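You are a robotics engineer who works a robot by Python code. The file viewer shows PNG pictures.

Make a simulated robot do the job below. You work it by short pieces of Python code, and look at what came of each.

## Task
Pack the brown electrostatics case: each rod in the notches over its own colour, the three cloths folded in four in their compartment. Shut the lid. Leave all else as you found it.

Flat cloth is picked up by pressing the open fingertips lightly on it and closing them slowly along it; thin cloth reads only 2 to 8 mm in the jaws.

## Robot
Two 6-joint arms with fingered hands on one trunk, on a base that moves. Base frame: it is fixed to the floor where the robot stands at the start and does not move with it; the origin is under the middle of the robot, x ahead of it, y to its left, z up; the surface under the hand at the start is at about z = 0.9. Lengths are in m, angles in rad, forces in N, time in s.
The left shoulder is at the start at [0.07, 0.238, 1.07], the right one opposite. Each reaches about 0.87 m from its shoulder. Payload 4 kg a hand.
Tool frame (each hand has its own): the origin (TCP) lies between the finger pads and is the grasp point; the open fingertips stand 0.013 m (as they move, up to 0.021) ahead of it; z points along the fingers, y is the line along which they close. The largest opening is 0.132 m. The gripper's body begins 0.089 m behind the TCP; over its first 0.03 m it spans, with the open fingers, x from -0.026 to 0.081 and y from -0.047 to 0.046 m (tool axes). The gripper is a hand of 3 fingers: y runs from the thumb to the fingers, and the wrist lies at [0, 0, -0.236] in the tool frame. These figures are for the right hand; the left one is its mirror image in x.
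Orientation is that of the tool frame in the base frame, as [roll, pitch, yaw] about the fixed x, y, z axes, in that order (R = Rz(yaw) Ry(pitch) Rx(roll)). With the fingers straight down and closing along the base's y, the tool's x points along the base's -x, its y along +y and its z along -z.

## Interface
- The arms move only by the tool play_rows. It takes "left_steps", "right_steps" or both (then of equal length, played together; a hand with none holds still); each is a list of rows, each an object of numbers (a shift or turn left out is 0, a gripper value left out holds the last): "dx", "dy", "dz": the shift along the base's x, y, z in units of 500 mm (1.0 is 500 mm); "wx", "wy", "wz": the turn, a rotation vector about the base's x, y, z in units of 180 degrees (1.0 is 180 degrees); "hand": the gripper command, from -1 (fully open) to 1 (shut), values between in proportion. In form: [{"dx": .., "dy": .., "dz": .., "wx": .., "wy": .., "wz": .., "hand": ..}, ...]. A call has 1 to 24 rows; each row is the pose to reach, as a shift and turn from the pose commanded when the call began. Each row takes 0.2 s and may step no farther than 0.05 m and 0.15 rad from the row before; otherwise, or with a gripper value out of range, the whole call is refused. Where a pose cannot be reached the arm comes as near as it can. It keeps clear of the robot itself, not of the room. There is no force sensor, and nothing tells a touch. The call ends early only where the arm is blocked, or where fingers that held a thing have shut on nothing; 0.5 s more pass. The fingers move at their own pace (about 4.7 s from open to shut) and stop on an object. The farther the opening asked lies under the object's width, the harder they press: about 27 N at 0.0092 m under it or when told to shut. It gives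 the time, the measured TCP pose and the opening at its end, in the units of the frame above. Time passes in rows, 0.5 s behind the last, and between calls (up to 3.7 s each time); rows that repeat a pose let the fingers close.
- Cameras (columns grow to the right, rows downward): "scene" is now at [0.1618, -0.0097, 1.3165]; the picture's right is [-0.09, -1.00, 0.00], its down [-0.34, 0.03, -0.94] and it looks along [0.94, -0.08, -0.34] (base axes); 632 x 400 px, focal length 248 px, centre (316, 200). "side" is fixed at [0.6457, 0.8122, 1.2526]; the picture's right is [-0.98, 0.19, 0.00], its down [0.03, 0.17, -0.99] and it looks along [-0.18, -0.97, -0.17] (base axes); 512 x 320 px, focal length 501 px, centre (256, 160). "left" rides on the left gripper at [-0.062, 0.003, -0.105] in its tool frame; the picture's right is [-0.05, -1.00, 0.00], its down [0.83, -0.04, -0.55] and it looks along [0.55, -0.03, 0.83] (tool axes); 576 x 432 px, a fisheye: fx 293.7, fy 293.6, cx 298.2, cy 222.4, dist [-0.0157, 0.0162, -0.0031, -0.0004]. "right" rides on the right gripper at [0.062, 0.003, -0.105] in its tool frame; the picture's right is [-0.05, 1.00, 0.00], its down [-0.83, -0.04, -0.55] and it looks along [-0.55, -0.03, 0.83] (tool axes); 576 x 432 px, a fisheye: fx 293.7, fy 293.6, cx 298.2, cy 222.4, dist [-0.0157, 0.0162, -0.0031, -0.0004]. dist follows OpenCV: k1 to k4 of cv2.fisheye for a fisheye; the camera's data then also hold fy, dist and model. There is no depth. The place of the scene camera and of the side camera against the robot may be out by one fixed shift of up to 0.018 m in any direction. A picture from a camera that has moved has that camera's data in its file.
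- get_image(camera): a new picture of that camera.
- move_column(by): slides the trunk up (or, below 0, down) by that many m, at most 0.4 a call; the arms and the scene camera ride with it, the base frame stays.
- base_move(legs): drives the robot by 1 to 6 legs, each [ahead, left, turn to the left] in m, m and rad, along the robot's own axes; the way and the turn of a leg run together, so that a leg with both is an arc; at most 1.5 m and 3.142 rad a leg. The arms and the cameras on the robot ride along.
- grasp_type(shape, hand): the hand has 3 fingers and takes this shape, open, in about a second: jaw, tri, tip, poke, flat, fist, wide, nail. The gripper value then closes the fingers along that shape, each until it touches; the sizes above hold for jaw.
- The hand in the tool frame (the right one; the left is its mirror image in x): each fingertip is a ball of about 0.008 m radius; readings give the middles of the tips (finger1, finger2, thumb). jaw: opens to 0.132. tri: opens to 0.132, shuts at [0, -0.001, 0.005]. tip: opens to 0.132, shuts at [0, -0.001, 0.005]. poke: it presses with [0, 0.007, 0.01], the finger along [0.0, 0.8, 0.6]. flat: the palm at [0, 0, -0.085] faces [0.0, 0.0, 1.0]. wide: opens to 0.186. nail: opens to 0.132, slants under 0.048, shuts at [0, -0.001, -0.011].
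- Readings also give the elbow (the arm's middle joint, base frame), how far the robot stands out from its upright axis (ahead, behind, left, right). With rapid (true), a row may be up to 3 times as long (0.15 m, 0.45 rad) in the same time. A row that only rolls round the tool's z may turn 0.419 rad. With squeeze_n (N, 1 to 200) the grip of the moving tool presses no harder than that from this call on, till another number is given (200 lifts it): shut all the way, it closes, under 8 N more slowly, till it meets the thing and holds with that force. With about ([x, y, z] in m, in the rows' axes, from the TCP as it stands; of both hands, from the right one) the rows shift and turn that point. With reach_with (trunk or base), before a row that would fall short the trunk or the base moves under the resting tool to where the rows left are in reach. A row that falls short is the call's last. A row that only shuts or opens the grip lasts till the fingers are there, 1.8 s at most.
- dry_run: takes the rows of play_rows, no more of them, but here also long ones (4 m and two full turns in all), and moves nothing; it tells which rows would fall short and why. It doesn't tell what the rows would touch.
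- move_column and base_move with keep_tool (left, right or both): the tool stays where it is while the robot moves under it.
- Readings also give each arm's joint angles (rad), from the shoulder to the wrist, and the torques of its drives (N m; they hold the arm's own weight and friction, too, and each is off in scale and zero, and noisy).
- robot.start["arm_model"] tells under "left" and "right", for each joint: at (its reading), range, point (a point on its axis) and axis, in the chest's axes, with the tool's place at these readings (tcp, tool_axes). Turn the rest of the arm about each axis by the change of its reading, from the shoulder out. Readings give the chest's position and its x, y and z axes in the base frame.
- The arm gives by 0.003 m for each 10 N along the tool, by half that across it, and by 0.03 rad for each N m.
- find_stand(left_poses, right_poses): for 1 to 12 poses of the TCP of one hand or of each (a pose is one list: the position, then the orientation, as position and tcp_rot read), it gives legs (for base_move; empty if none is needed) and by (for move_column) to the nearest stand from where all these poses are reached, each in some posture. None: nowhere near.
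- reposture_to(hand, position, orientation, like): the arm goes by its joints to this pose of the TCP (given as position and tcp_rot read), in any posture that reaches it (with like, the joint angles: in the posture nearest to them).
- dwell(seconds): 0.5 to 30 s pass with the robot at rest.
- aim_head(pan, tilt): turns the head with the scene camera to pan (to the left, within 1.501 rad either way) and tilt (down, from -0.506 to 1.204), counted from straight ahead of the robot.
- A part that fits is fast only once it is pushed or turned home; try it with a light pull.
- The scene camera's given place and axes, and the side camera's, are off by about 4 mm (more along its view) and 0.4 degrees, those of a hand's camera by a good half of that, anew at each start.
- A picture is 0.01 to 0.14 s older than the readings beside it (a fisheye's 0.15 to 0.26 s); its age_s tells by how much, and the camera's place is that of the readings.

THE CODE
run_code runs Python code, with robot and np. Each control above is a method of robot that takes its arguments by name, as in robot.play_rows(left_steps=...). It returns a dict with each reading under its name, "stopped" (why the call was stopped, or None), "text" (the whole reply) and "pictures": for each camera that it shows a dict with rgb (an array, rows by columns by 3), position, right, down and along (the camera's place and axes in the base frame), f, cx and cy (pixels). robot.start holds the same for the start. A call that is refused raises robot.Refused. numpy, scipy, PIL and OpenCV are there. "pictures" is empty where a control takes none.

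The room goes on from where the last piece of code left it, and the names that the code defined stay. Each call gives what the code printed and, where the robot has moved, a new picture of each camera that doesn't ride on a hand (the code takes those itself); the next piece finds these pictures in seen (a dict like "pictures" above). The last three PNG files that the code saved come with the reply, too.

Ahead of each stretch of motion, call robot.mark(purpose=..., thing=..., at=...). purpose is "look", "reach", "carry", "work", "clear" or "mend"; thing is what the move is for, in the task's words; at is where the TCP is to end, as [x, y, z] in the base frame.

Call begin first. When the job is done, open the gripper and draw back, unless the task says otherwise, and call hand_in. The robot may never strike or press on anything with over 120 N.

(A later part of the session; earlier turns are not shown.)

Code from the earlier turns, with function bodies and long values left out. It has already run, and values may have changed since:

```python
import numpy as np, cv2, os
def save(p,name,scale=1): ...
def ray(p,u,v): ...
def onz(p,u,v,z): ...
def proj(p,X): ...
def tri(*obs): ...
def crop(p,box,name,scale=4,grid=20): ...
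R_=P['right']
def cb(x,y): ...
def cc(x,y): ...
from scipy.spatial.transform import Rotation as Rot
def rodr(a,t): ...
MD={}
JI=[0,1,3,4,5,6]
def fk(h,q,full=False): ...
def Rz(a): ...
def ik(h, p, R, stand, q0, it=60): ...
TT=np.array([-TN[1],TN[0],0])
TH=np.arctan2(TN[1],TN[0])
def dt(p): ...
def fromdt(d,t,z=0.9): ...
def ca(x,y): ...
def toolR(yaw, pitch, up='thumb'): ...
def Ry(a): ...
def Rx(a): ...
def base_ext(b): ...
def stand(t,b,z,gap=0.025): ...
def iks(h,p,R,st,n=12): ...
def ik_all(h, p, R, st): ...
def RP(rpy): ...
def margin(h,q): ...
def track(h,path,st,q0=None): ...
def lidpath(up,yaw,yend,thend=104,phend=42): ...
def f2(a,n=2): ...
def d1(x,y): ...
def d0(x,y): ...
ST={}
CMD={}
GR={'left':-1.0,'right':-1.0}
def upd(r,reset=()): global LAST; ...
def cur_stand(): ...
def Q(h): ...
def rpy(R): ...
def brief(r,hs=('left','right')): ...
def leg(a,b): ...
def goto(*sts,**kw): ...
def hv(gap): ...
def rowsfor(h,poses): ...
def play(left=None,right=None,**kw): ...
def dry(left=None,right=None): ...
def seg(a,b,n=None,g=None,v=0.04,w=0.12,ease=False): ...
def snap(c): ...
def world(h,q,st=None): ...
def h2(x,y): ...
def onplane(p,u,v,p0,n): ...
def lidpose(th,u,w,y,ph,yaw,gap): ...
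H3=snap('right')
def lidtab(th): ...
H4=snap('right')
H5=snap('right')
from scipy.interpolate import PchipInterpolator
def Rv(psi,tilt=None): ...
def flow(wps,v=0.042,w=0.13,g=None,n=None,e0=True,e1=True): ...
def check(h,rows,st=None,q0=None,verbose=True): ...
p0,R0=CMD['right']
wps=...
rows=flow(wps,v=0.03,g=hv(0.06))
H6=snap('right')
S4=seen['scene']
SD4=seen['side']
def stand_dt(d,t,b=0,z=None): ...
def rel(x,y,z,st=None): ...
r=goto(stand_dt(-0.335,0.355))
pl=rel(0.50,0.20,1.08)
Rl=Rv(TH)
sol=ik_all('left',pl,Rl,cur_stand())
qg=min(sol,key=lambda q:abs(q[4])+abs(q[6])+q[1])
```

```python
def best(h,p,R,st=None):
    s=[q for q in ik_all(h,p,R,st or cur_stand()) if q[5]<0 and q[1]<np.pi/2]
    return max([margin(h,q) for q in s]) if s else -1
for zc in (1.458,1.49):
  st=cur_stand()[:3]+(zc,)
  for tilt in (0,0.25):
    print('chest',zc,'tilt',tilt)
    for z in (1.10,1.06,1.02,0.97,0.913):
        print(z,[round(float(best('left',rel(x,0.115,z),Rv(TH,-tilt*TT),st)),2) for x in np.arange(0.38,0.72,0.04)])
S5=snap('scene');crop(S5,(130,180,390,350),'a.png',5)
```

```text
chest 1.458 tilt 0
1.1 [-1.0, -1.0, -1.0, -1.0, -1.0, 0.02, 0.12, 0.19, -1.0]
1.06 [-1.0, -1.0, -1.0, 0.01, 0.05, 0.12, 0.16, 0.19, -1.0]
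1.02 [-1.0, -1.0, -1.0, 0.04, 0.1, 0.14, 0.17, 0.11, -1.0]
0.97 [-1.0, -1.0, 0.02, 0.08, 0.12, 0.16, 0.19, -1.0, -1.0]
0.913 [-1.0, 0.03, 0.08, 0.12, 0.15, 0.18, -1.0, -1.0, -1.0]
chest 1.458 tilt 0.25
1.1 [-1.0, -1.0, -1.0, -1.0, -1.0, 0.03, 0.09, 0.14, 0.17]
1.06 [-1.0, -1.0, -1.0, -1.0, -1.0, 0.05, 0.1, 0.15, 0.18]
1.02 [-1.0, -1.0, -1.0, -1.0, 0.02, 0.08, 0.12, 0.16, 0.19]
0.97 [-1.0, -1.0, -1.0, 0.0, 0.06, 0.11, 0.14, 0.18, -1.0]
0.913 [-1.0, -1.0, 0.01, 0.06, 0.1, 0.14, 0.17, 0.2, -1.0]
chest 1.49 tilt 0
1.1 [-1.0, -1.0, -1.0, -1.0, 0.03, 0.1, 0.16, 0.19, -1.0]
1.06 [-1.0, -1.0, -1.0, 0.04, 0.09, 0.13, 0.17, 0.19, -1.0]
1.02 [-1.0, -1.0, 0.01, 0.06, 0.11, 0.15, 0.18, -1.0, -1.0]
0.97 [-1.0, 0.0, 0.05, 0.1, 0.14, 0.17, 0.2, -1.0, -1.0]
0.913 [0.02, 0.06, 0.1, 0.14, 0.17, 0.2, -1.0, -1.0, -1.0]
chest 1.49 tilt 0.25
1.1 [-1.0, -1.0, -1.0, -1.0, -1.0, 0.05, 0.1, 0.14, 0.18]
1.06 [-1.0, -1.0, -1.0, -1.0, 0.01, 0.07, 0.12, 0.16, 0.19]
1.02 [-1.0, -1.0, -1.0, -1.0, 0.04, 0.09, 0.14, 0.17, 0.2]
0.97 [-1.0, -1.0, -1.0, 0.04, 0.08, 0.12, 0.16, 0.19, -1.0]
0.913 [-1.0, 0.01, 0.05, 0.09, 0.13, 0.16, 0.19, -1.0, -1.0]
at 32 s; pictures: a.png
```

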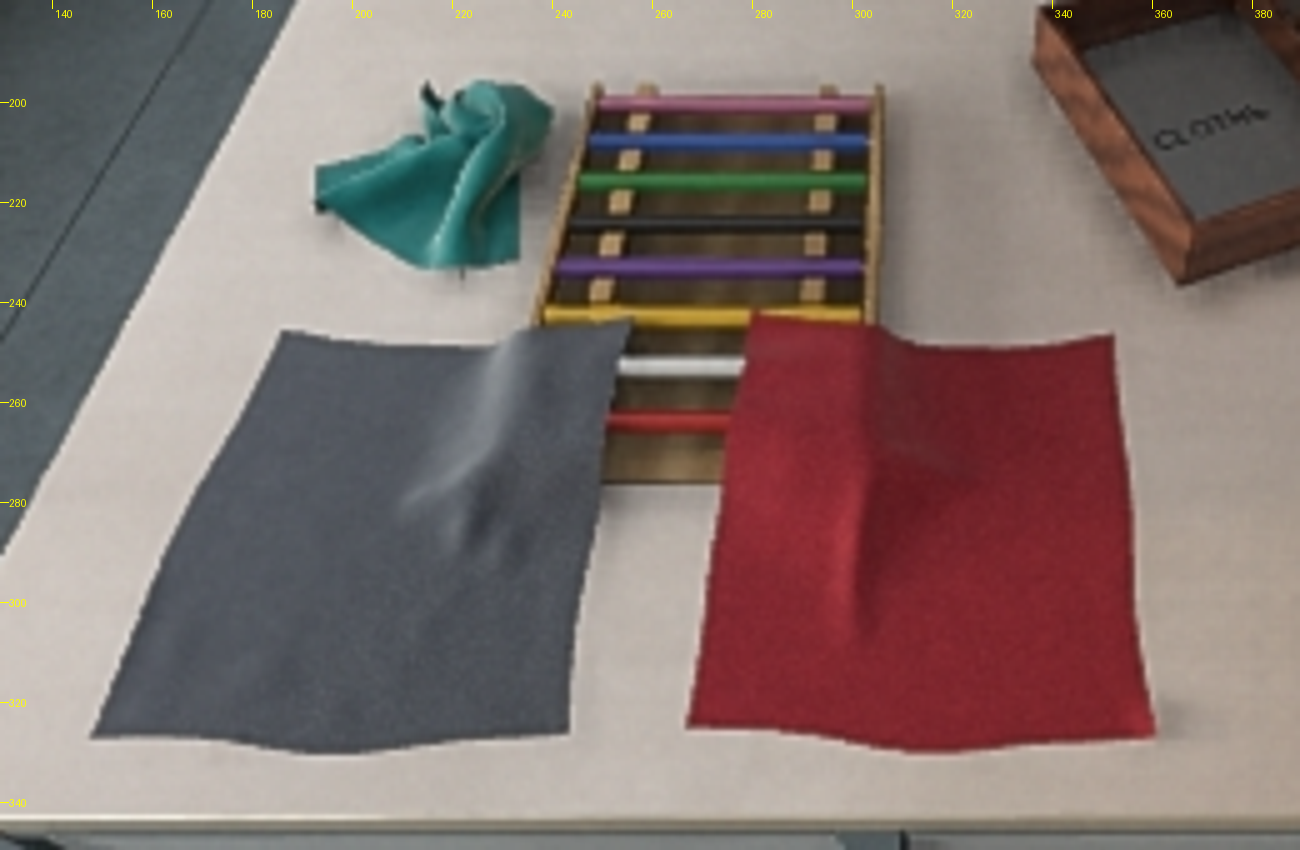

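```python
pl=rel(0.535,0.16,1.03);Rl=Rv(TH)
sol=ik_all('left',pl,Rl,cur_stand());print([f2(q[JI]) for q in sol])
qg=min(sol,key=lambda q:abs(q[4])+abs(q[6])+q[1])
for s in np.linspace(0,1,9):
    x,R,pts=world('left',Q('left')*(1-s)+qg*s);print(f2(x,3),f2(dt(x)),'elbow',f2(pts[2]),'wrist',f2(pts[4]))
r=robot.reposture_to(hand='left',position=f2(pl,4),orientation=rpy(Rl),like=f2(qg,3));upd(r,('left','right'));brief(r)
pr=fromdt(0.18,0.235,0.99)
rows=flow([CMD['right'],(fromdt(0.21,0.12,1.06),Rv(TH-0.1,-0.05*TT)),(pr,Rv(TH))],g=hv(0.04));check('right',rows)
lrows=seg(CMD['left'],(rel(0.53,0.15,1.02),Rl),n=len(rows),g=hv(0.04))
r=play(right=rows,left=lrows);brief(r)
H7=snap('right');G7=snap('left');save(H7,'a.png',2);save(G7,'b.png',2)
```

```text
[[0.43, -0.21, 1.48, -0.2, -1.92, 0.03]]
[0.631, 0.478, 1.451] [-0.02, 0.68] elbow [0.39, 0.67, 1.72] wrist [0.63, 0.48, 1.69]
[0.717, 0.384, 1.491] [0.09, 0.63] elbow [0.44, 0.74, 1.65] wrist [0.67, 0.53, 1.67]
[0.803, 0.354, 1.58] [0.19, 0.63] elbow [0.49, 0.77, 1.56] wrist [0.71, 0.57, 1.63]
[0.898, 0.409, 1.64] [0.25, 0.72] elbow [0.53, 0.77, 1.46] wrist [0.76, 0.59, 1.57]
[0.992, 0.504, 1.603] [0.3, 0.84] elbow [0.56, 0.73, 1.36] wrist [0.8, 0.58, 1.49]
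[1.053, 0.562, 1.457] [0.34, 0.92] elbow [0.57, 0.66, 1.27] wrist [0.82, 0.54, 1.41]
[1.044, 0.527, 1.257] [0.34, 0.88] elbow [0.56, 0.57, 1.21] wrist [0.83, 0.46, 1.34]
[0.945, 0.399, 1.091] [0.3, 0.73] elbow [0.54, 0.47, 1.18] wrist [0.82, 0.36, 1.28]
[0.774, 0.238, 1.03] [0.2, 0.51] elbow [0.5, 0.37, 1.19] wrist [0.77, 0.24, 1.27]
t 40.7 stopped: None stand [0.219, 0.293, -0.394, 1.456]
  left [0.7749, 0.2363, 1.029] dt [0.2036, 0.5111] err [0.0, 0.0, 0.0] rot 0.0 gap 0.1319 q [0.44, -0.21, 1.49, -0.2, -1.93, 0.03] tq [11.8, -3.3, 5.4, -0.1, 0.1, -0.1]
  right [0.5619, -0.3395, 1.1997] dt [0.2234, -0.1026] err [0.0, 0.0, 0.0] rot 0.0 gap 0.0593 q [0.58, 0.66, 1.64, 0.61, -1.97, 0.38] tq [9.2, 5.9, 4.8, -0.1, 0.2, -0.0]
right row 1 no ik [0.582, -0.295, 1.169]
t 42.6 stopped: None stand [0.219, 0.294, -0.394, 1.456]
  left [0.7743, 0.2379, 1.0292] dt [0.2024, 0.5123] err [0.0085, 0.0094, 0.0092] rot 0.001 gap 0.0413 q [0.43, -0.2, 1.49, -0.2, -1.93, 0.02] tq [11.8, -2.6, 5.5, 0.0, 0.1, -0.0]
  right [0.5957, -0.2638, 1.1453] dt [0.2262, -0.0197] err [-0.0533, -0.2533, 0.1553] rot 0.309 gap 0.0391 q [0.55, 0.4, 1.65, 0.39, -2.02, 0.27] tq [9.4, 4.3, 5.9, -0.0, 0.2, -0.0]
at 43 s; pictures: scene, side, a.png, b.png
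```

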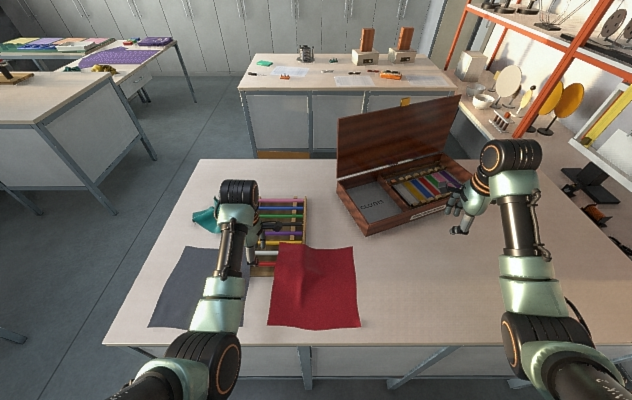

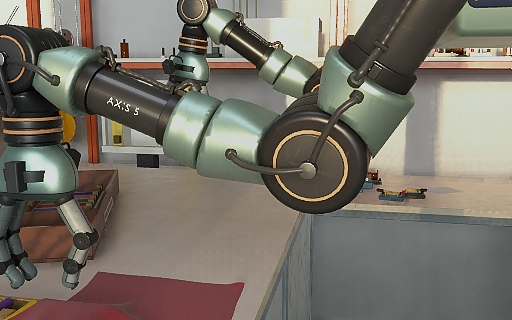

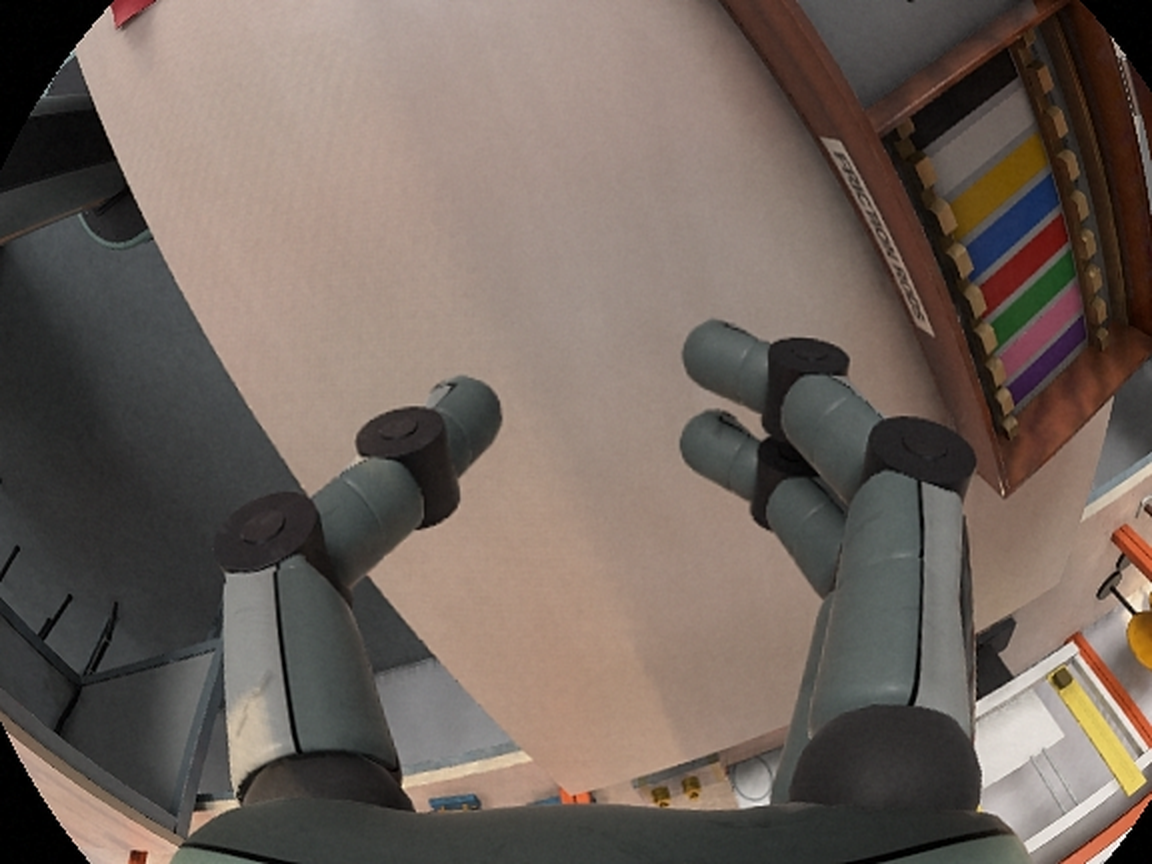

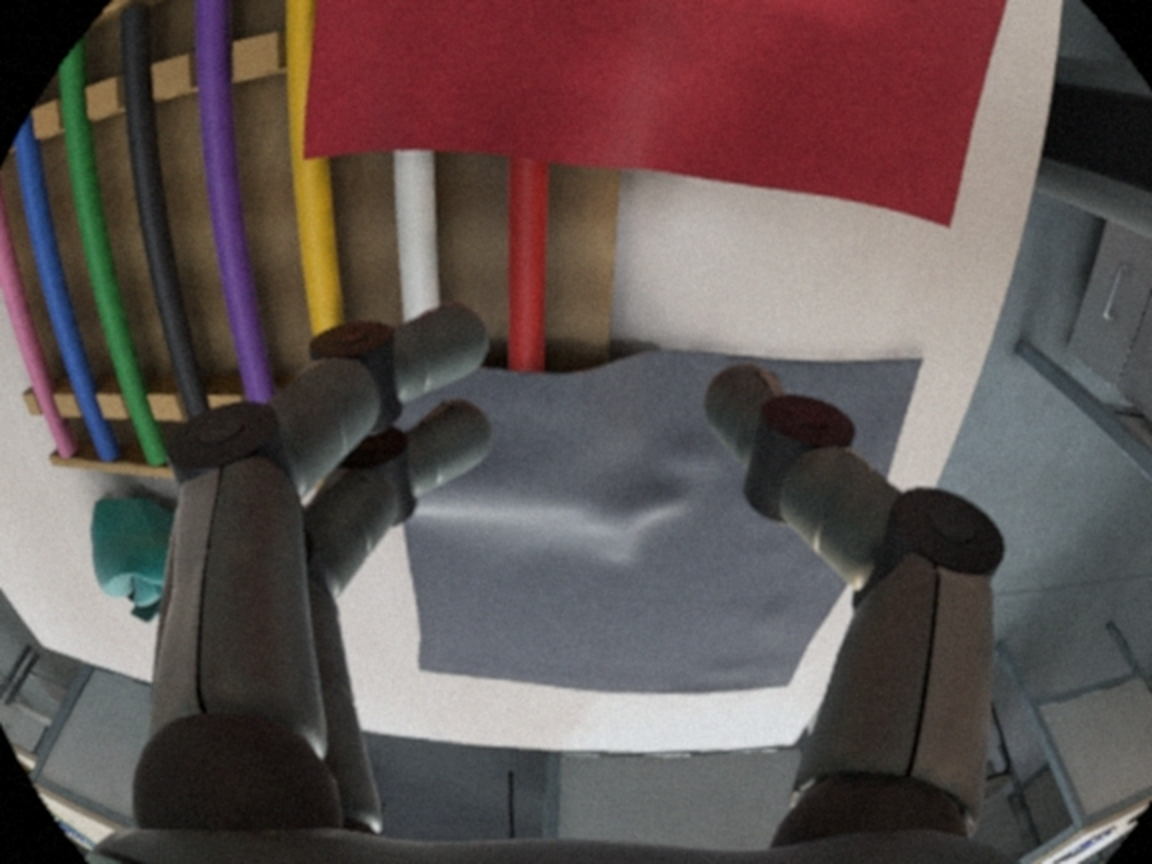

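```python
print(r['text'][:600]);print([k for k in r.keys() if 'left' not in k and 'right' not in k])
upd(r,('left','right'))
def play(left=None,right=None,chk=True,**kw):
    P_={h:v for h,v in(('left',left),('right',right)) if v}
    n=max(len(v) for v in P_.values())
    for h in P_:
        P_[h]=list(P_[h])+[P_[h][-1]]*(n-len(P_[h]))
        if chk: assert check(h,P_[h]) is not None,'out of reach'
    k=int(np.ceil(n/24));cuts=np.linspace(0,n,k+1).round().astype(int)
    for i,j in zip(cuts[:-1],cuts[1:]):
        r=robot.play_rows(**{h+'_steps':rowsfor(h,v[i:j]) for h,v in P_.items()},**kw)
        for h,v in P_.items():
            CMD[h]=(np.array(v[j-1][0]),v[j-1][1])
            for x in v[i:j]:
                if x[2] is not None: GR[h]=x[2]
        upd(r)
        if r['stopped'] or any(np.linalg.norm(ST[h][0]-CMD[h][0])>0.012 for h in P_):
            print('STOPPED/SHORT',r['text'][:400]);upd(r,tuple(P_));raise RuntimeError('stopped')
    return r
pr=fromdt(0.18,0.235,0.985)
rows=flow([CMD['right'],(fromdt(0.228,0.03,1.07),Rv(TH+0.15,-0.14*TT)),(fromdt(0.2,0.16,1.005),Rv(TH+0.03,-0.04*TT)),(pr,Rv(TH))],g=hv(0.04))
print([f2(q[JI]) for q in ik_all('right',*CMD['right'],cur_stand())])
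check('right',rows[1:]);print(dry(right=rows))
```

```text
time_s: 42.6
left_position: [0.7743, 0.2379, 1.0292]
left_tcp_rot: [3.141, 0.0, 1.183]
left_finger_gap: 0.0413
left_shape: jaw
left_fingertips: [[-0.012, 0.0255, 0.0044], [0.0117, 0.0267, 0.005], [0.0006, -0.0308, 0.0044]]
left_joint angles: [0.435, -0.204, 0.0, 1.494, -0.197, -1.927, 0.024]
left_joint torques: [11.84, -2.59, 0.8, 5.49, 0.0, 0.07, -0.03]
left_elbow: [0.494, 0.368, 1.184]
left hand out of reach, approached as far as the arm can: row 3 (row 3: the arm would meet the robot's body; short by 0.003 m and 0.0 rad)
right_position: [0.5957, -0.2638, 1.1453]
right_tcp_rot: [2.974, -0.01
['stopped', 'text', 'time_s', 'robot x, y, heading', 'stands out', 'chest position', 'chest axes', 'head pan, tilt', 'pictures']
[]
right 10 rows, margin 0.04 (0, [0.52, 0.37, 1.62, 0.37, -1.97, 0.1]) max step 0.17 end [0.34, -0.32, 1.44, -0.31, -1.79, 0.03]
right hand would fall short: row 9, 10, 11 (row 9: the arm would meet the robot's body; short by 0.005 m and 0.0 rad; no clear posture reaches the last pose from here; it does with the base 0.0 m ahead and 0.1 to the left; it does with the tool turned by [0.244, 0.105, 0.0] rad about the base axes; with reach_with the robot looks for a place from which the rows are in reach)
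right fingertips at the last pose, as now bent (base frame): [[0.679, -0.009, 0.981], [0.67, -0.031, 0.981], [0.621, 0.002, 0.983]]
at 43 s; pictures: scene, side
```

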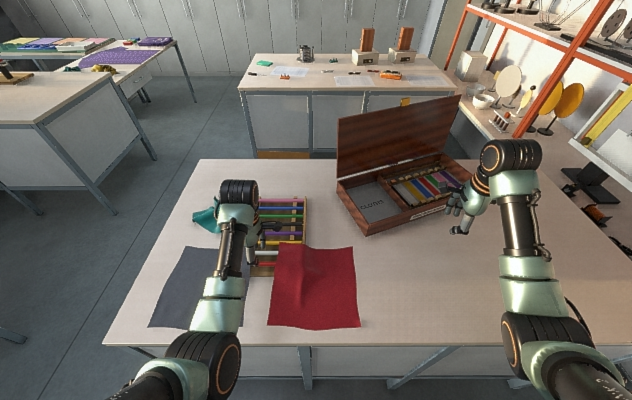

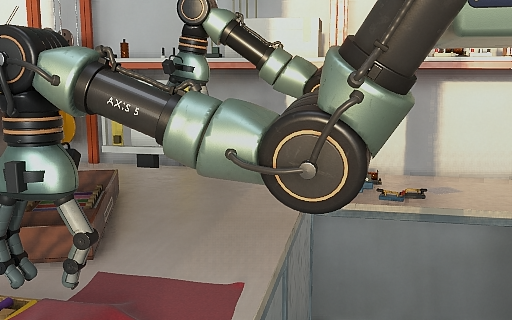

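```python
lim=[]
st=cur_stand()
for X,z in [(0.40,0.913),(0.46,0.913),(0.52,0.913),(0.56,0.913),(0.59,0.913),(0.61,0.913),(0.56,1.06),(0.60,1.06),(0.64,1.06),(0.67,1.06)]:
    lo,hi=0.0,0.24
    for k in range(6):
        m=(lo+hi)/2
        t=dry(left=[(rel(0.535,0.25,1.02),Rv(st[2]),None),(rel(X,0.25,z),Rv(st[2]),None),(rel(X,m,z),Rv(st[2]),None)])
        if t.startswith('every row'): hi=m
        else: lo=m;why=t[:130]
    s=[q for q in ik_all('left',rel(X,hi,z),Rv(st[2]),st) if q[5]<0]
    print(X,z,round(hi,3),[f2(q[JI]) for q in s],why)
```

```text
0.4 0.913 0.184 [[-0.05, -0.18, 1.75, -0.19, -1.69, -0.03]] left hand would fall short: row 3 (row 3: the arm would meet the robot's body; short by 0.007 m and 0.0 rad; no clear posture reac
0.46 0.913 0.176 [[0.14, -0.17, 1.53, -0.17, -1.67, 0.01]] left hand would fall short: row 3 (row 3: the arm would meet the robot's body; short by 0.004 m and 0.0 rad; no clear posture reac
0.52 0.913 0.157 [[0.35, -0.18, 1.25, -0.17, -1.6, 0.06]] left hand would fall short: row 3 (row 3: the arm would meet the robot's body; short by 0.006 m and 0.0 rad; no clear posture reac
0.56 0.913 0.112 [[0.53, -0.24, 0.96, -0.21, -1.5, 0.14]] left hand would fall short: row 3 (row 3: the arm would meet the robot's body; short by 0.006 m and 0.0 rad; no clear posture reac
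0.59 0.913 0.037 [[0.85, -0.32, 0.35, -0.22, -1.24, 0.32]] left hand would fall short: row 3 (row 3: the arm is stretched; short by 0.004 m and 0.0 rad; no clear posture reaches the last po
0.61 0.913 0.098 [[0.89, -0.22, 0.33, -0.15, -1.23, 0.23]] left hand would fall short: row 3 (row 3: the arm is stretched; short by 0.004 m and 0.0 rad; the last pose is in reach with the t
0.56 1.06 0.143 [[0.55, -0.24, 1.4, -0.22, -1.95, 0.04]] left hand would fall short: row 3 (row 3: the arm would meet the robot's body; short by 0.003 m and 0.0 rad; no clear posture reac
0.6 1.06 0.098 [[0.71, -0.29, 1.11, -0.23, -1.84, 0.13]] left hand would fall short: row 3 (row 3: the arm would meet the robot's body; short by 0.006 m and 0.0 rad; no clear posture reac
0.64 1.06 0.004 [[1.12, -0.38, 0.33, -0.16, -1.48, 0.36]] left hand would fall short: row 3 (row 3: the arm would meet the robot's body; short by 0.006 m and 0.0 rad; no clear posture reac
0.67 1.06 0.094 [[1.17, -0.23, 0.28, -0.09, -1.46, 0.22]] left hand would fall short: row 3 (row 3: the arm is stretched; short by 0.009 m and 0.0 rad; the last pose is in reach with the t
at 43 s; pictures: scene, side
```

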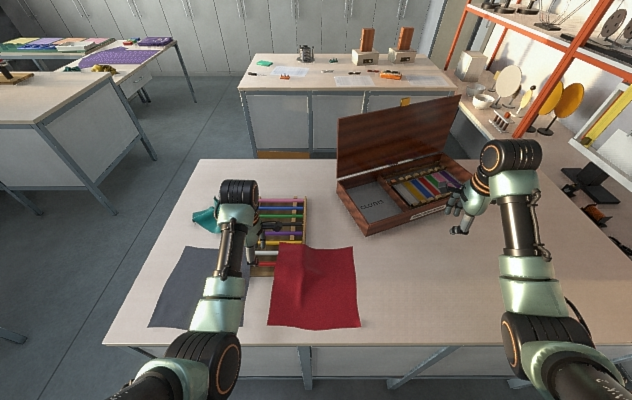

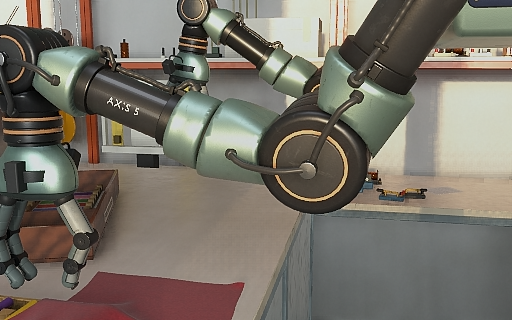

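```python
def q2min(q1): return np.interp(q1,[0.3,0.43,0.54,0.71,1.12],[-0.17,-0.195,-0.235,-0.285,-0.375])
def margin(h,q):
    rng=MD[h]['rng'];m=np.minimum(q-rng[:,0],rng[:,1]-q)[JI].min()
    return min(m,abs(q[1]-np.pi/2),abs(q[5]),q[3]-0.3,q[1]-q2min(q[0]))
def play(left=None,right=None,chk=True,**kw):
    P_={h:v for h,v in(('left',left),('right',right)) if v}
    n=max(len(v) for v in P_.values())
    for h in P_: P_[h]=list(P_[h])+[P_[h][-1]]*(n-len(P_[h]))
    if chk:
        for h in P_: check(h,P_[h])
        idx=np.unique(np.linspace(0,n-1,min(n,24)).round().astype(int))
        t=dry(**{h:[v[i] for i in idx] for h,v in P_.items()})
        assert t.startswith('every row'),t
    k=int(np.ceil(n/24));cuts=np.linspace(0,n,k+1).round().astype(int)
    for i,j in zip(cuts[:-1],cuts[1:]):
        r=robot.play_rows(**{h+'_steps':rowsfor(h,v[i:j]) for h,v in P_.items()},**kw)
        for h,v in P_.items():
            CMD[h]=(np.array(v[j-1][0]),v[j-1][1])
            for x in v[i:j]:
                if x[2] is not None: GR[h]=x[2]
        upd(r)
        if r['stopped'] or 'out of reach' in r['text'] or any(np.linalg.norm(ST[h][0]-CMD[h][0])>0.012 for h in P_):
            print('STOPPED/SHORT',r['text']);upd(r,tuple(P_));raise RuntimeError('stopped')
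    return r
def e5(x,y): return (130+x/5-.5,180+y/5-.5)
for n,q in [('r1',(687,727)),('r2',(1155,737)),('r3',(1113,335)),('mid',(1132,530)),('g1',(91,738)),('g2',(569,734)),('g3',(281,331))]: print(n,dt(onz(S5,*e5(*q),0.9)))
for n,q in [('r1',(950,227)),('g2',(921,359)),('g1',(787,686)),('g3',(420,667))]: print(n,dt(onz(G7,*h2(*q),0.9)))
robot.mark(purpose='reach',thing='red cloth',at=f2(fromdt(0.18,0.24,0.915),3))
r=goto(stand_dt(-0.398,0.355));brief(r)
pr=fromdt(0.18,0.24,0.975)
rows=flow([CMD['right'],(fromdt(0.175,0.03,1.07),Rv(TH+0.15,-0.14*TT)),(fromdt(0.18,0.16,1.0),Rv(TH+0.03,-0.04*TT)),(pr,Rv(TH))],g=hv(0.04))
r=play(right=rows);brief(r)
H8=snap('right');save(H8,'a.png',2)
```

```text
r1 [0.0487 0.4938]
r2 [0.0416 0.2268]
r3 [0.311  0.2216]
mid [0.1645 0.2253]
g1 [0.0451 0.8318]
g2 [0.0454 0.5605]
g3 [0.3184 0.8217]
r1 [0.0461 0.4826]
g2 [0.0428 0.5494]
g1 [0.0427 0.8201]
g3 [0.3153 0.8056]
t 44.1 stopped: None stand [0.154, 0.32, -0.386, 1.456]
  left [0.7115, 0.268, 1.0313] dt [0.1329, 0.5165] err [0.0, 0.0, 0.0] rot 0.0 gap 0.0394 q [0.43, -0.21, 1.49, -0.2, -1.93, 0.02] tq [12.2, -2.3, 5.5, 0.0, 0.1, 0.0]
  right [0.5363, -0.2351, 1.1476] dt [0.1604, -0.0155] err [0.0, 0.0, 0.0] rot 0.0 gap 0.0391 q [0.55, 0.4, 1.65, 0.39, -2.02, 0.27] tq [9.9, 3.5, 5.8, -0.1, 0.2, -0.0]
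right 11 rows, margin 0.01 (10, [0.6, -0.24, 1.04, -0.2, -1.65, 0.12]) max step 0.13 end [0.6, -0.24, 1.04, -0.2, -1.65, 0.12]
t 46.8 stopped: None stand [0.161, 0.319, -0.386, 1.456]
  left [0.716, 0.2677, 1.0292] dt [0.1372, 0.5179] err [0.0045, -0.0003, -0.0021] rot 0.004 gap 0.0394 q [0.43, -0.21, 1.5, -0.2, -1.93, 0.02] tq [11.4, -2.4, 5.6, 0.0, 0.0, -0.0]
  right [0.6557, -0.0061, 0.9733] dt [0.1846, 0.2416] err [0.0049, -0.0003, -0.0017] rot 0.005 gap 0.0391 q [0.59, -0.25, 1.05, -0.21, -1.65, 0.12] tq [10.7, -3.4, 6.4, 0.1, 0.0, 0.0]
at 47 s; pictures: scene, side, a.png
```

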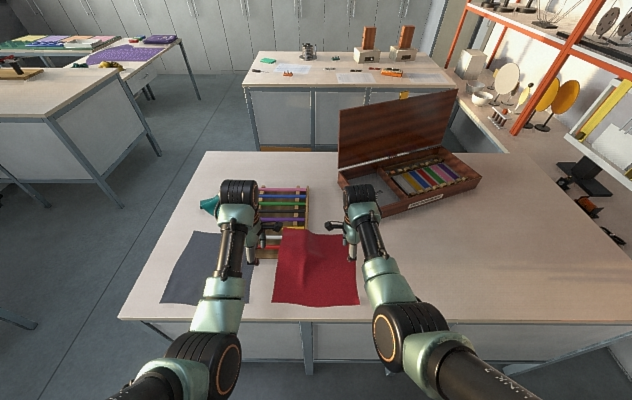

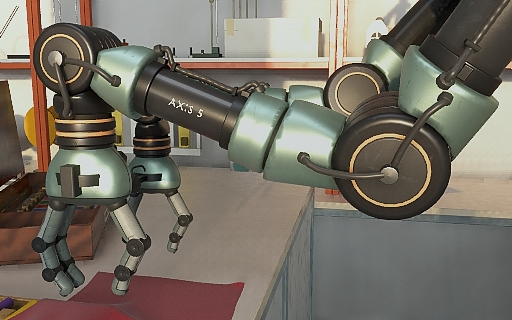

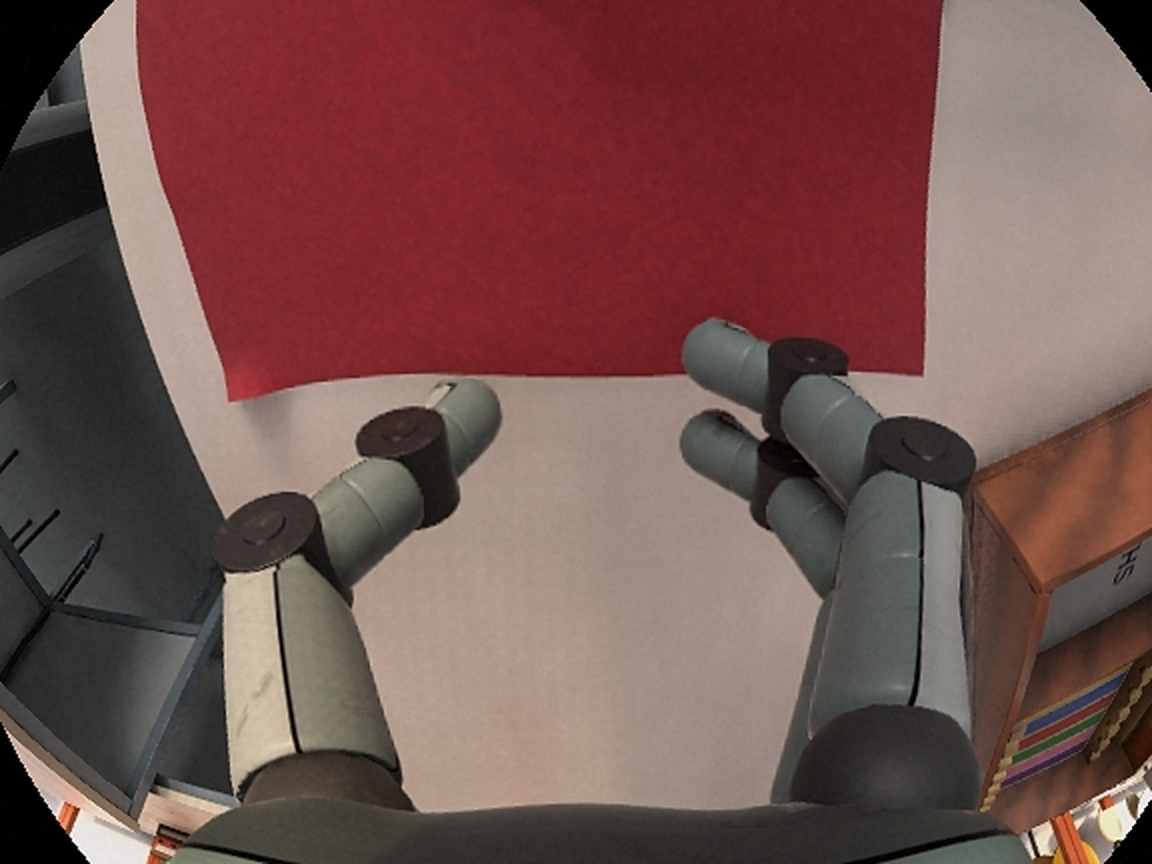

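```python
upd(r,('left','right'))
print('r3',tri((H8,*h2(923,376)),(H6,*h2(355,72))))
print('r2',tri((H8,*h2(229,402)),(H7,*h2(117,28))))
print('case BFL',tri((H8,*h2(972,472)),(R_,*h2(803,683))))
for z in (0.898,0.901,0.904):
    print(z,[f2(dt(onz(H8,*h2(*q),z)),4) for q in [(229,402),(300,385),(400,374),(600,376),(923,376),(942,5),(137,20),(162,185)]], f2(dt(onz(H6,*h2(355,72),z)),4))
# camera check on the fingertips
for tp in LAST['right_fingertips']: print(proj(H8,ST['right'][0]+ST['right'][1]@np.array(tp))*2)
for tp in LAST['left_fingertips']: print(proj(snap('left'),ST['left'][0]+ST['left'][1]@np.array(tp))*2)
print(LAST['right_fingertips'])
```

```text
r3 (array([ 0.7557, -0.082 ,  0.9006]), [array([-0.2,  0.2]), array([ 0.2, -0.2])])
r2 (array([0.5092, 0.024 , 0.9025]), [array([ 0.2, -0. ]), array([-0.1, -0. ])])
case BFL (array([ 0.7787, -0.1475,  0.8969]), [array([1.6, 1. ]), array([ 0.3, -0.7])])
0.898 [[0.0335, 0.2119], [0.0709, 0.2162], [0.1133, 0.217], [0.1842, 0.2113], [0.3077, 0.2079], [0.2984, 0.3429], [0.0335, 0.3673], [0.0325, 0.3032]] [0.3053, 0.209]
0.901 [[0.0361, 0.2134], [0.0729, 0.2177], [0.1146, 0.2185], [0.1843, 0.2128], [0.3057, 0.2095], [0.2965, 0.3423], [0.0361, 0.3662], [0.0351, 0.3033]] [0.3058, 0.2088]
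0.904 [[0.0387, 0.215], [0.0748, 0.2192], [0.1158, 0.2199], [0.1844, 0.2144], [0.3037, 0.2111], [0.2947, 0.3416], [0.0386, 0.3652], [0.0377, 0.3033]] [0.3063, 0.2085]
[733.102  343.6845]
[726.213  440.2636]
[461.0321 408.8463]
[465.1071 337.8288]
[472.2301 437.5588]
[730.6536 403.8377]
[[0.0118, 0.0294, 0.006], [-0.0119, 0.0292, 0.0053], [-0.0001, -0.0295, 0.0046]]
at 47 s; pictures: none, as the robot has not moved
```

```python
tgt=fromdt(0.171,0.236,0.9125)
rows=flow([CMD['right'],(tgt+[0,0,0.012],Rv(TH))],v=0.025,e1=False)+[(tgt+[0,0,0.005],Rv(TH),None),(tgt+[0,0,0.002],Rv(TH),None),(tgt,Rv(TH),None)]
robot.mark(purpose='reach',thing='red cloth',at=f2(tgt,3))
r=play(right=rows);brief(r,['right']);print(r['right_fingertips'])
H9=snap('right');save(H9,'a.png',2);crop(snap('side'),(90,200,260,320),'b.png',6)
```

```text
right 6 rows, margin 0.0 (0, [0.58, -0.24, 1.03, -0.21, -1.63, 0.12]) max step 0.05 end [0.55, -0.22, 0.92, -0.19, -1.49, 0.13]
t 48.3 stopped: None stand [0.16, 0.32, -0.386, 1.456]
  right [0.6412, -0.0071, 0.9149] dt [0.1715, 0.2352] err [0.0002, -0.0009, 0.0024] rot 0.008 gap 0.0391 q [0.55, -0.22, 0.94, -0.18, -1.49, 0.13] tq [7.9, -2.8, 4.5, 0.0, -0.2, -0.0]
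[[0.0117, 0.0285, 0.0059], [-0.0121, 0.0274, 0.0052], [-0.0001, -0.0295, 0.0046]]
at 48 s; pictures: scene, side, a.png, b.png
```

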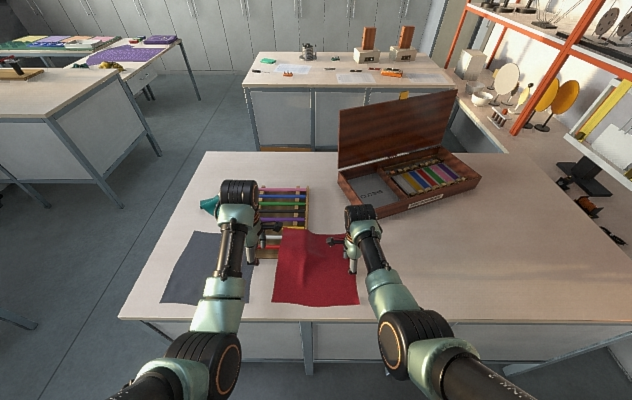

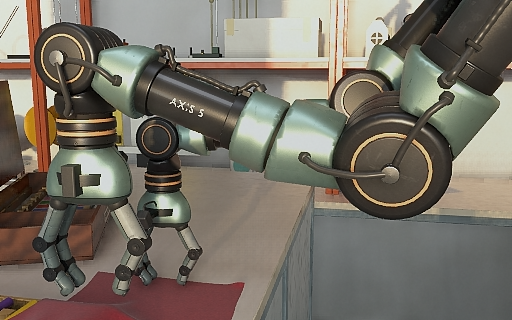

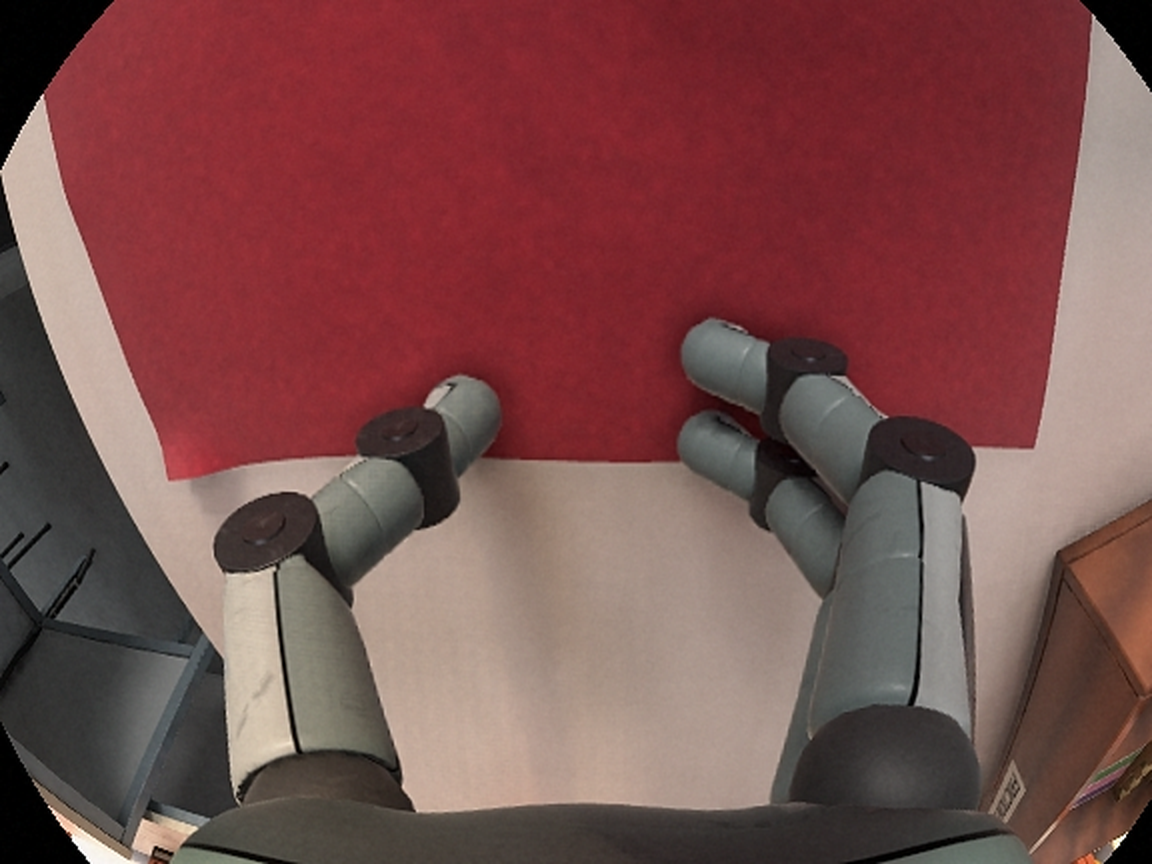

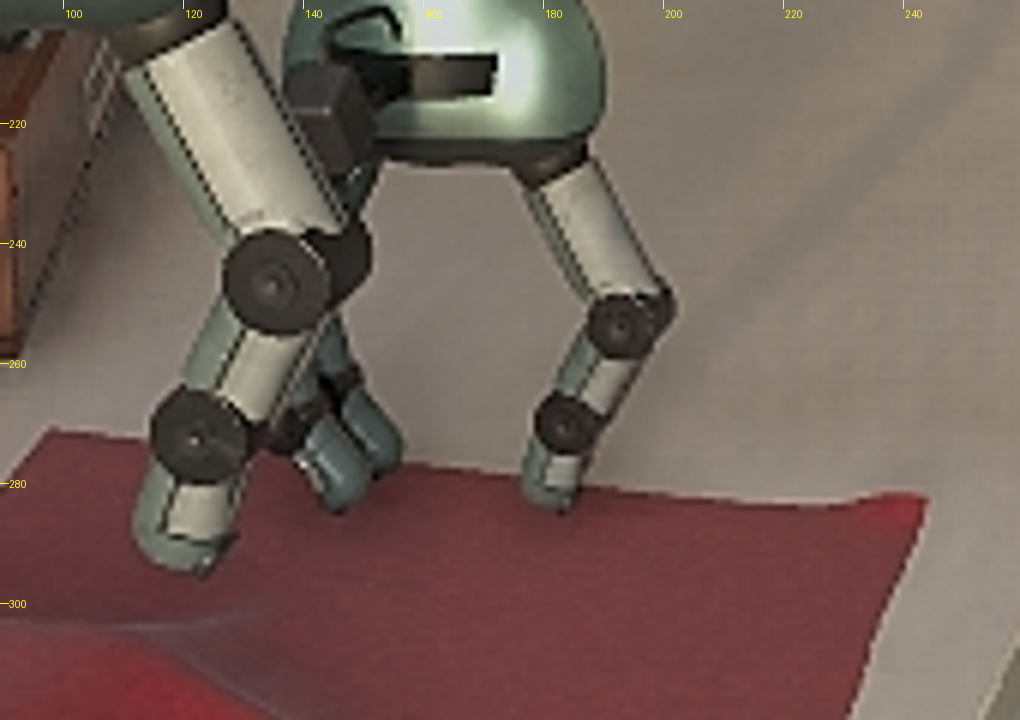

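```python
def closing(h,g0=0.04,p=None):
    p0,R0=CMD[h]
    return [(p0,R0,hv(g)) for g in list(np.arange(g0-0.005,0.009,-0.005))+[0,0]]
robot.mark(purpose='work',thing='red cloth',at=f2(tgt,3))
r=play(right=closing('right'),chk=False);brief(r,['right']);print(r['right_fingertips'])
H10=snap('right');save(H10,'a.png',2);crop(snap('side'),(90,200,260,320),'b.png',6)
```

```text
t 51.9 stopped: None stand [0.161, 0.319, -0.386, 1.456]
  right [0.6402, -0.007, 0.9126] dt [0.1706, 0.2349] err [-0.0008, -0.0008, 0.0001] rot 0.005 gap 0.006 q [0.55, -0.22, 0.93, -0.18, -1.49, 0.13] tq [9.6, -2.4, 6.8, 0.1, -0.2, -0.0]
[[0.0122, 0.0063, 0.0035], [-0.0117, 0.0081, 0.0032], [-0.0005, -0.0037, 0.0008]]
at 52 s; pictures: scene, side, a.png, b.png
```

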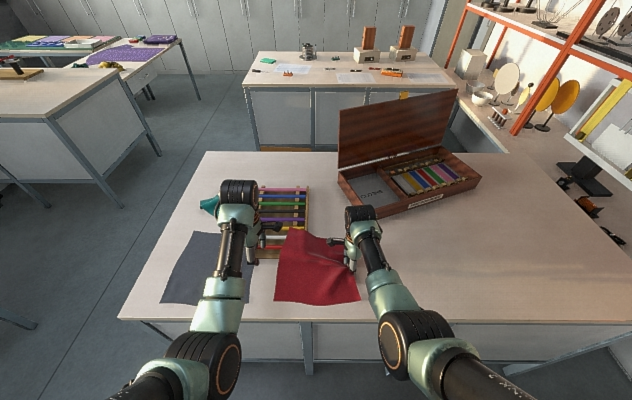

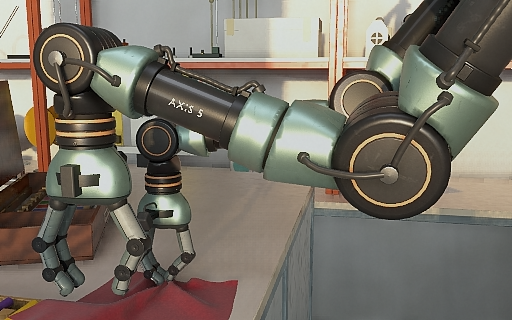

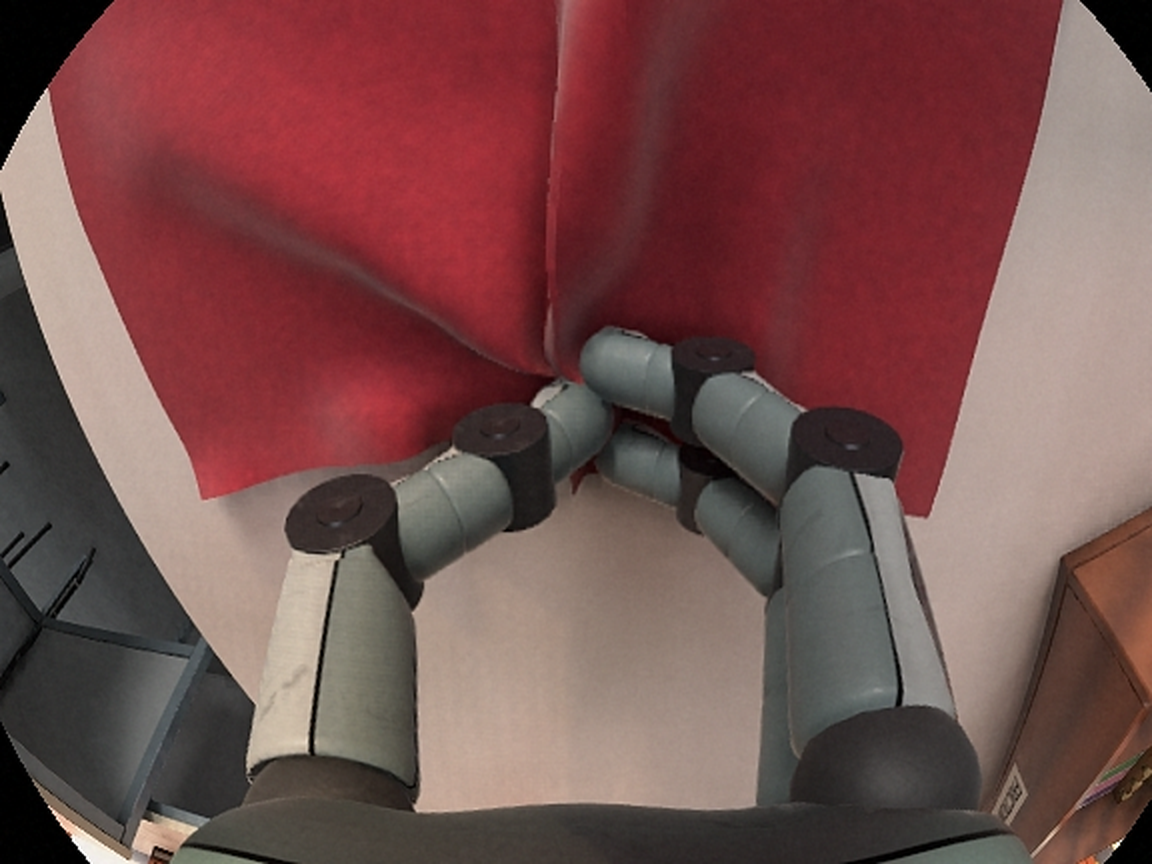

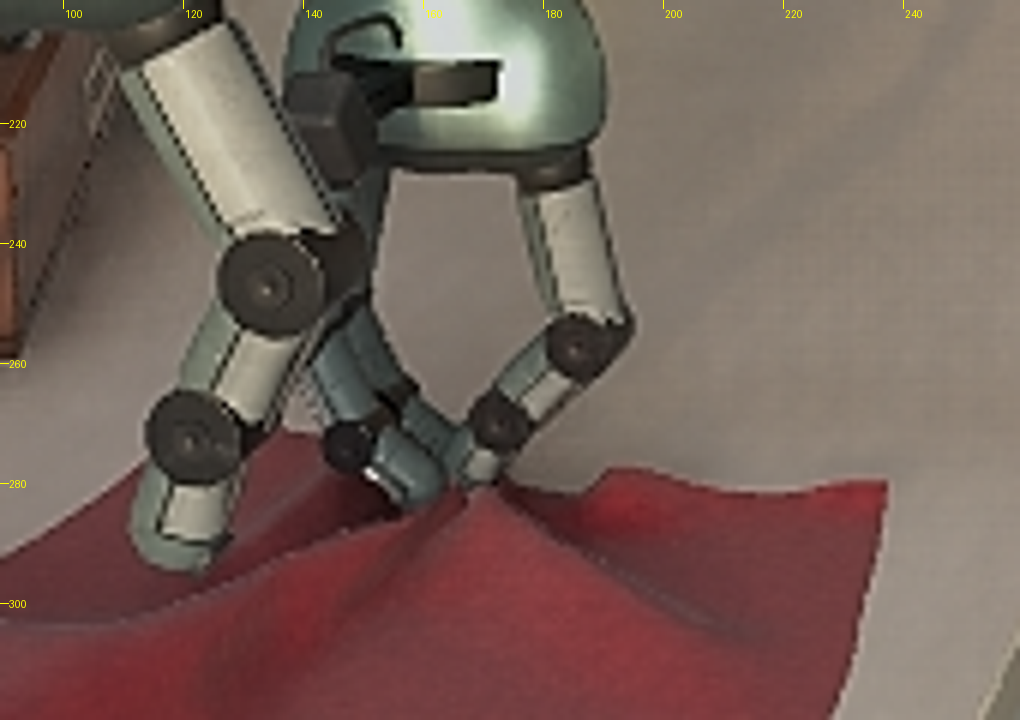

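```python
p0,R0=CMD['right']
rows=[(p0+[0,0,dz]-TT*s,R0,None) for dz,s in [(0.004,0),(0.011,0.002),(0.02,0.006),(0.026,0.01)]]
robot.mark(purpose='work',thing='red cloth',at=f2(rows[-1][0],3))
r=play(right=rows);brief(r,['right']);print(r['right_fingertips'])
H11=snap('right');save(H11,'a.png',2);crop(snap('side'),(90,200,260,320),'b.png',6)
```

```text
right 4 rows, margin 0.01 (1, [0.54, -0.22, 0.97, -0.19, -1.53, 0.13]) max step 0.04 end [0.53, -0.21, 1.04, -0.18, -1.58, 0.11]
t 53.1 stopped: None stand [0.161, 0.319, -0.386, 1.456]
  right [0.6355, -0.0164, 0.9381] dt [0.1698, 0.2244] err [-0.0017, -0.001, -0.0004] rot 0.007 gap 0.0058 q [0.53, -0.21, 1.06, -0.17, -1.59, 0.1] tq [10.2, -2.4, 6.5, 0.1, -0.1, -0.0]
[[0.0122, 0.0063, 0.0035], [-0.0117, 0.0081, 0.0032], [-0.0005, -0.0037, 0.0008]]
at 53 s; pictures: scene, side, a.png, b.png
```

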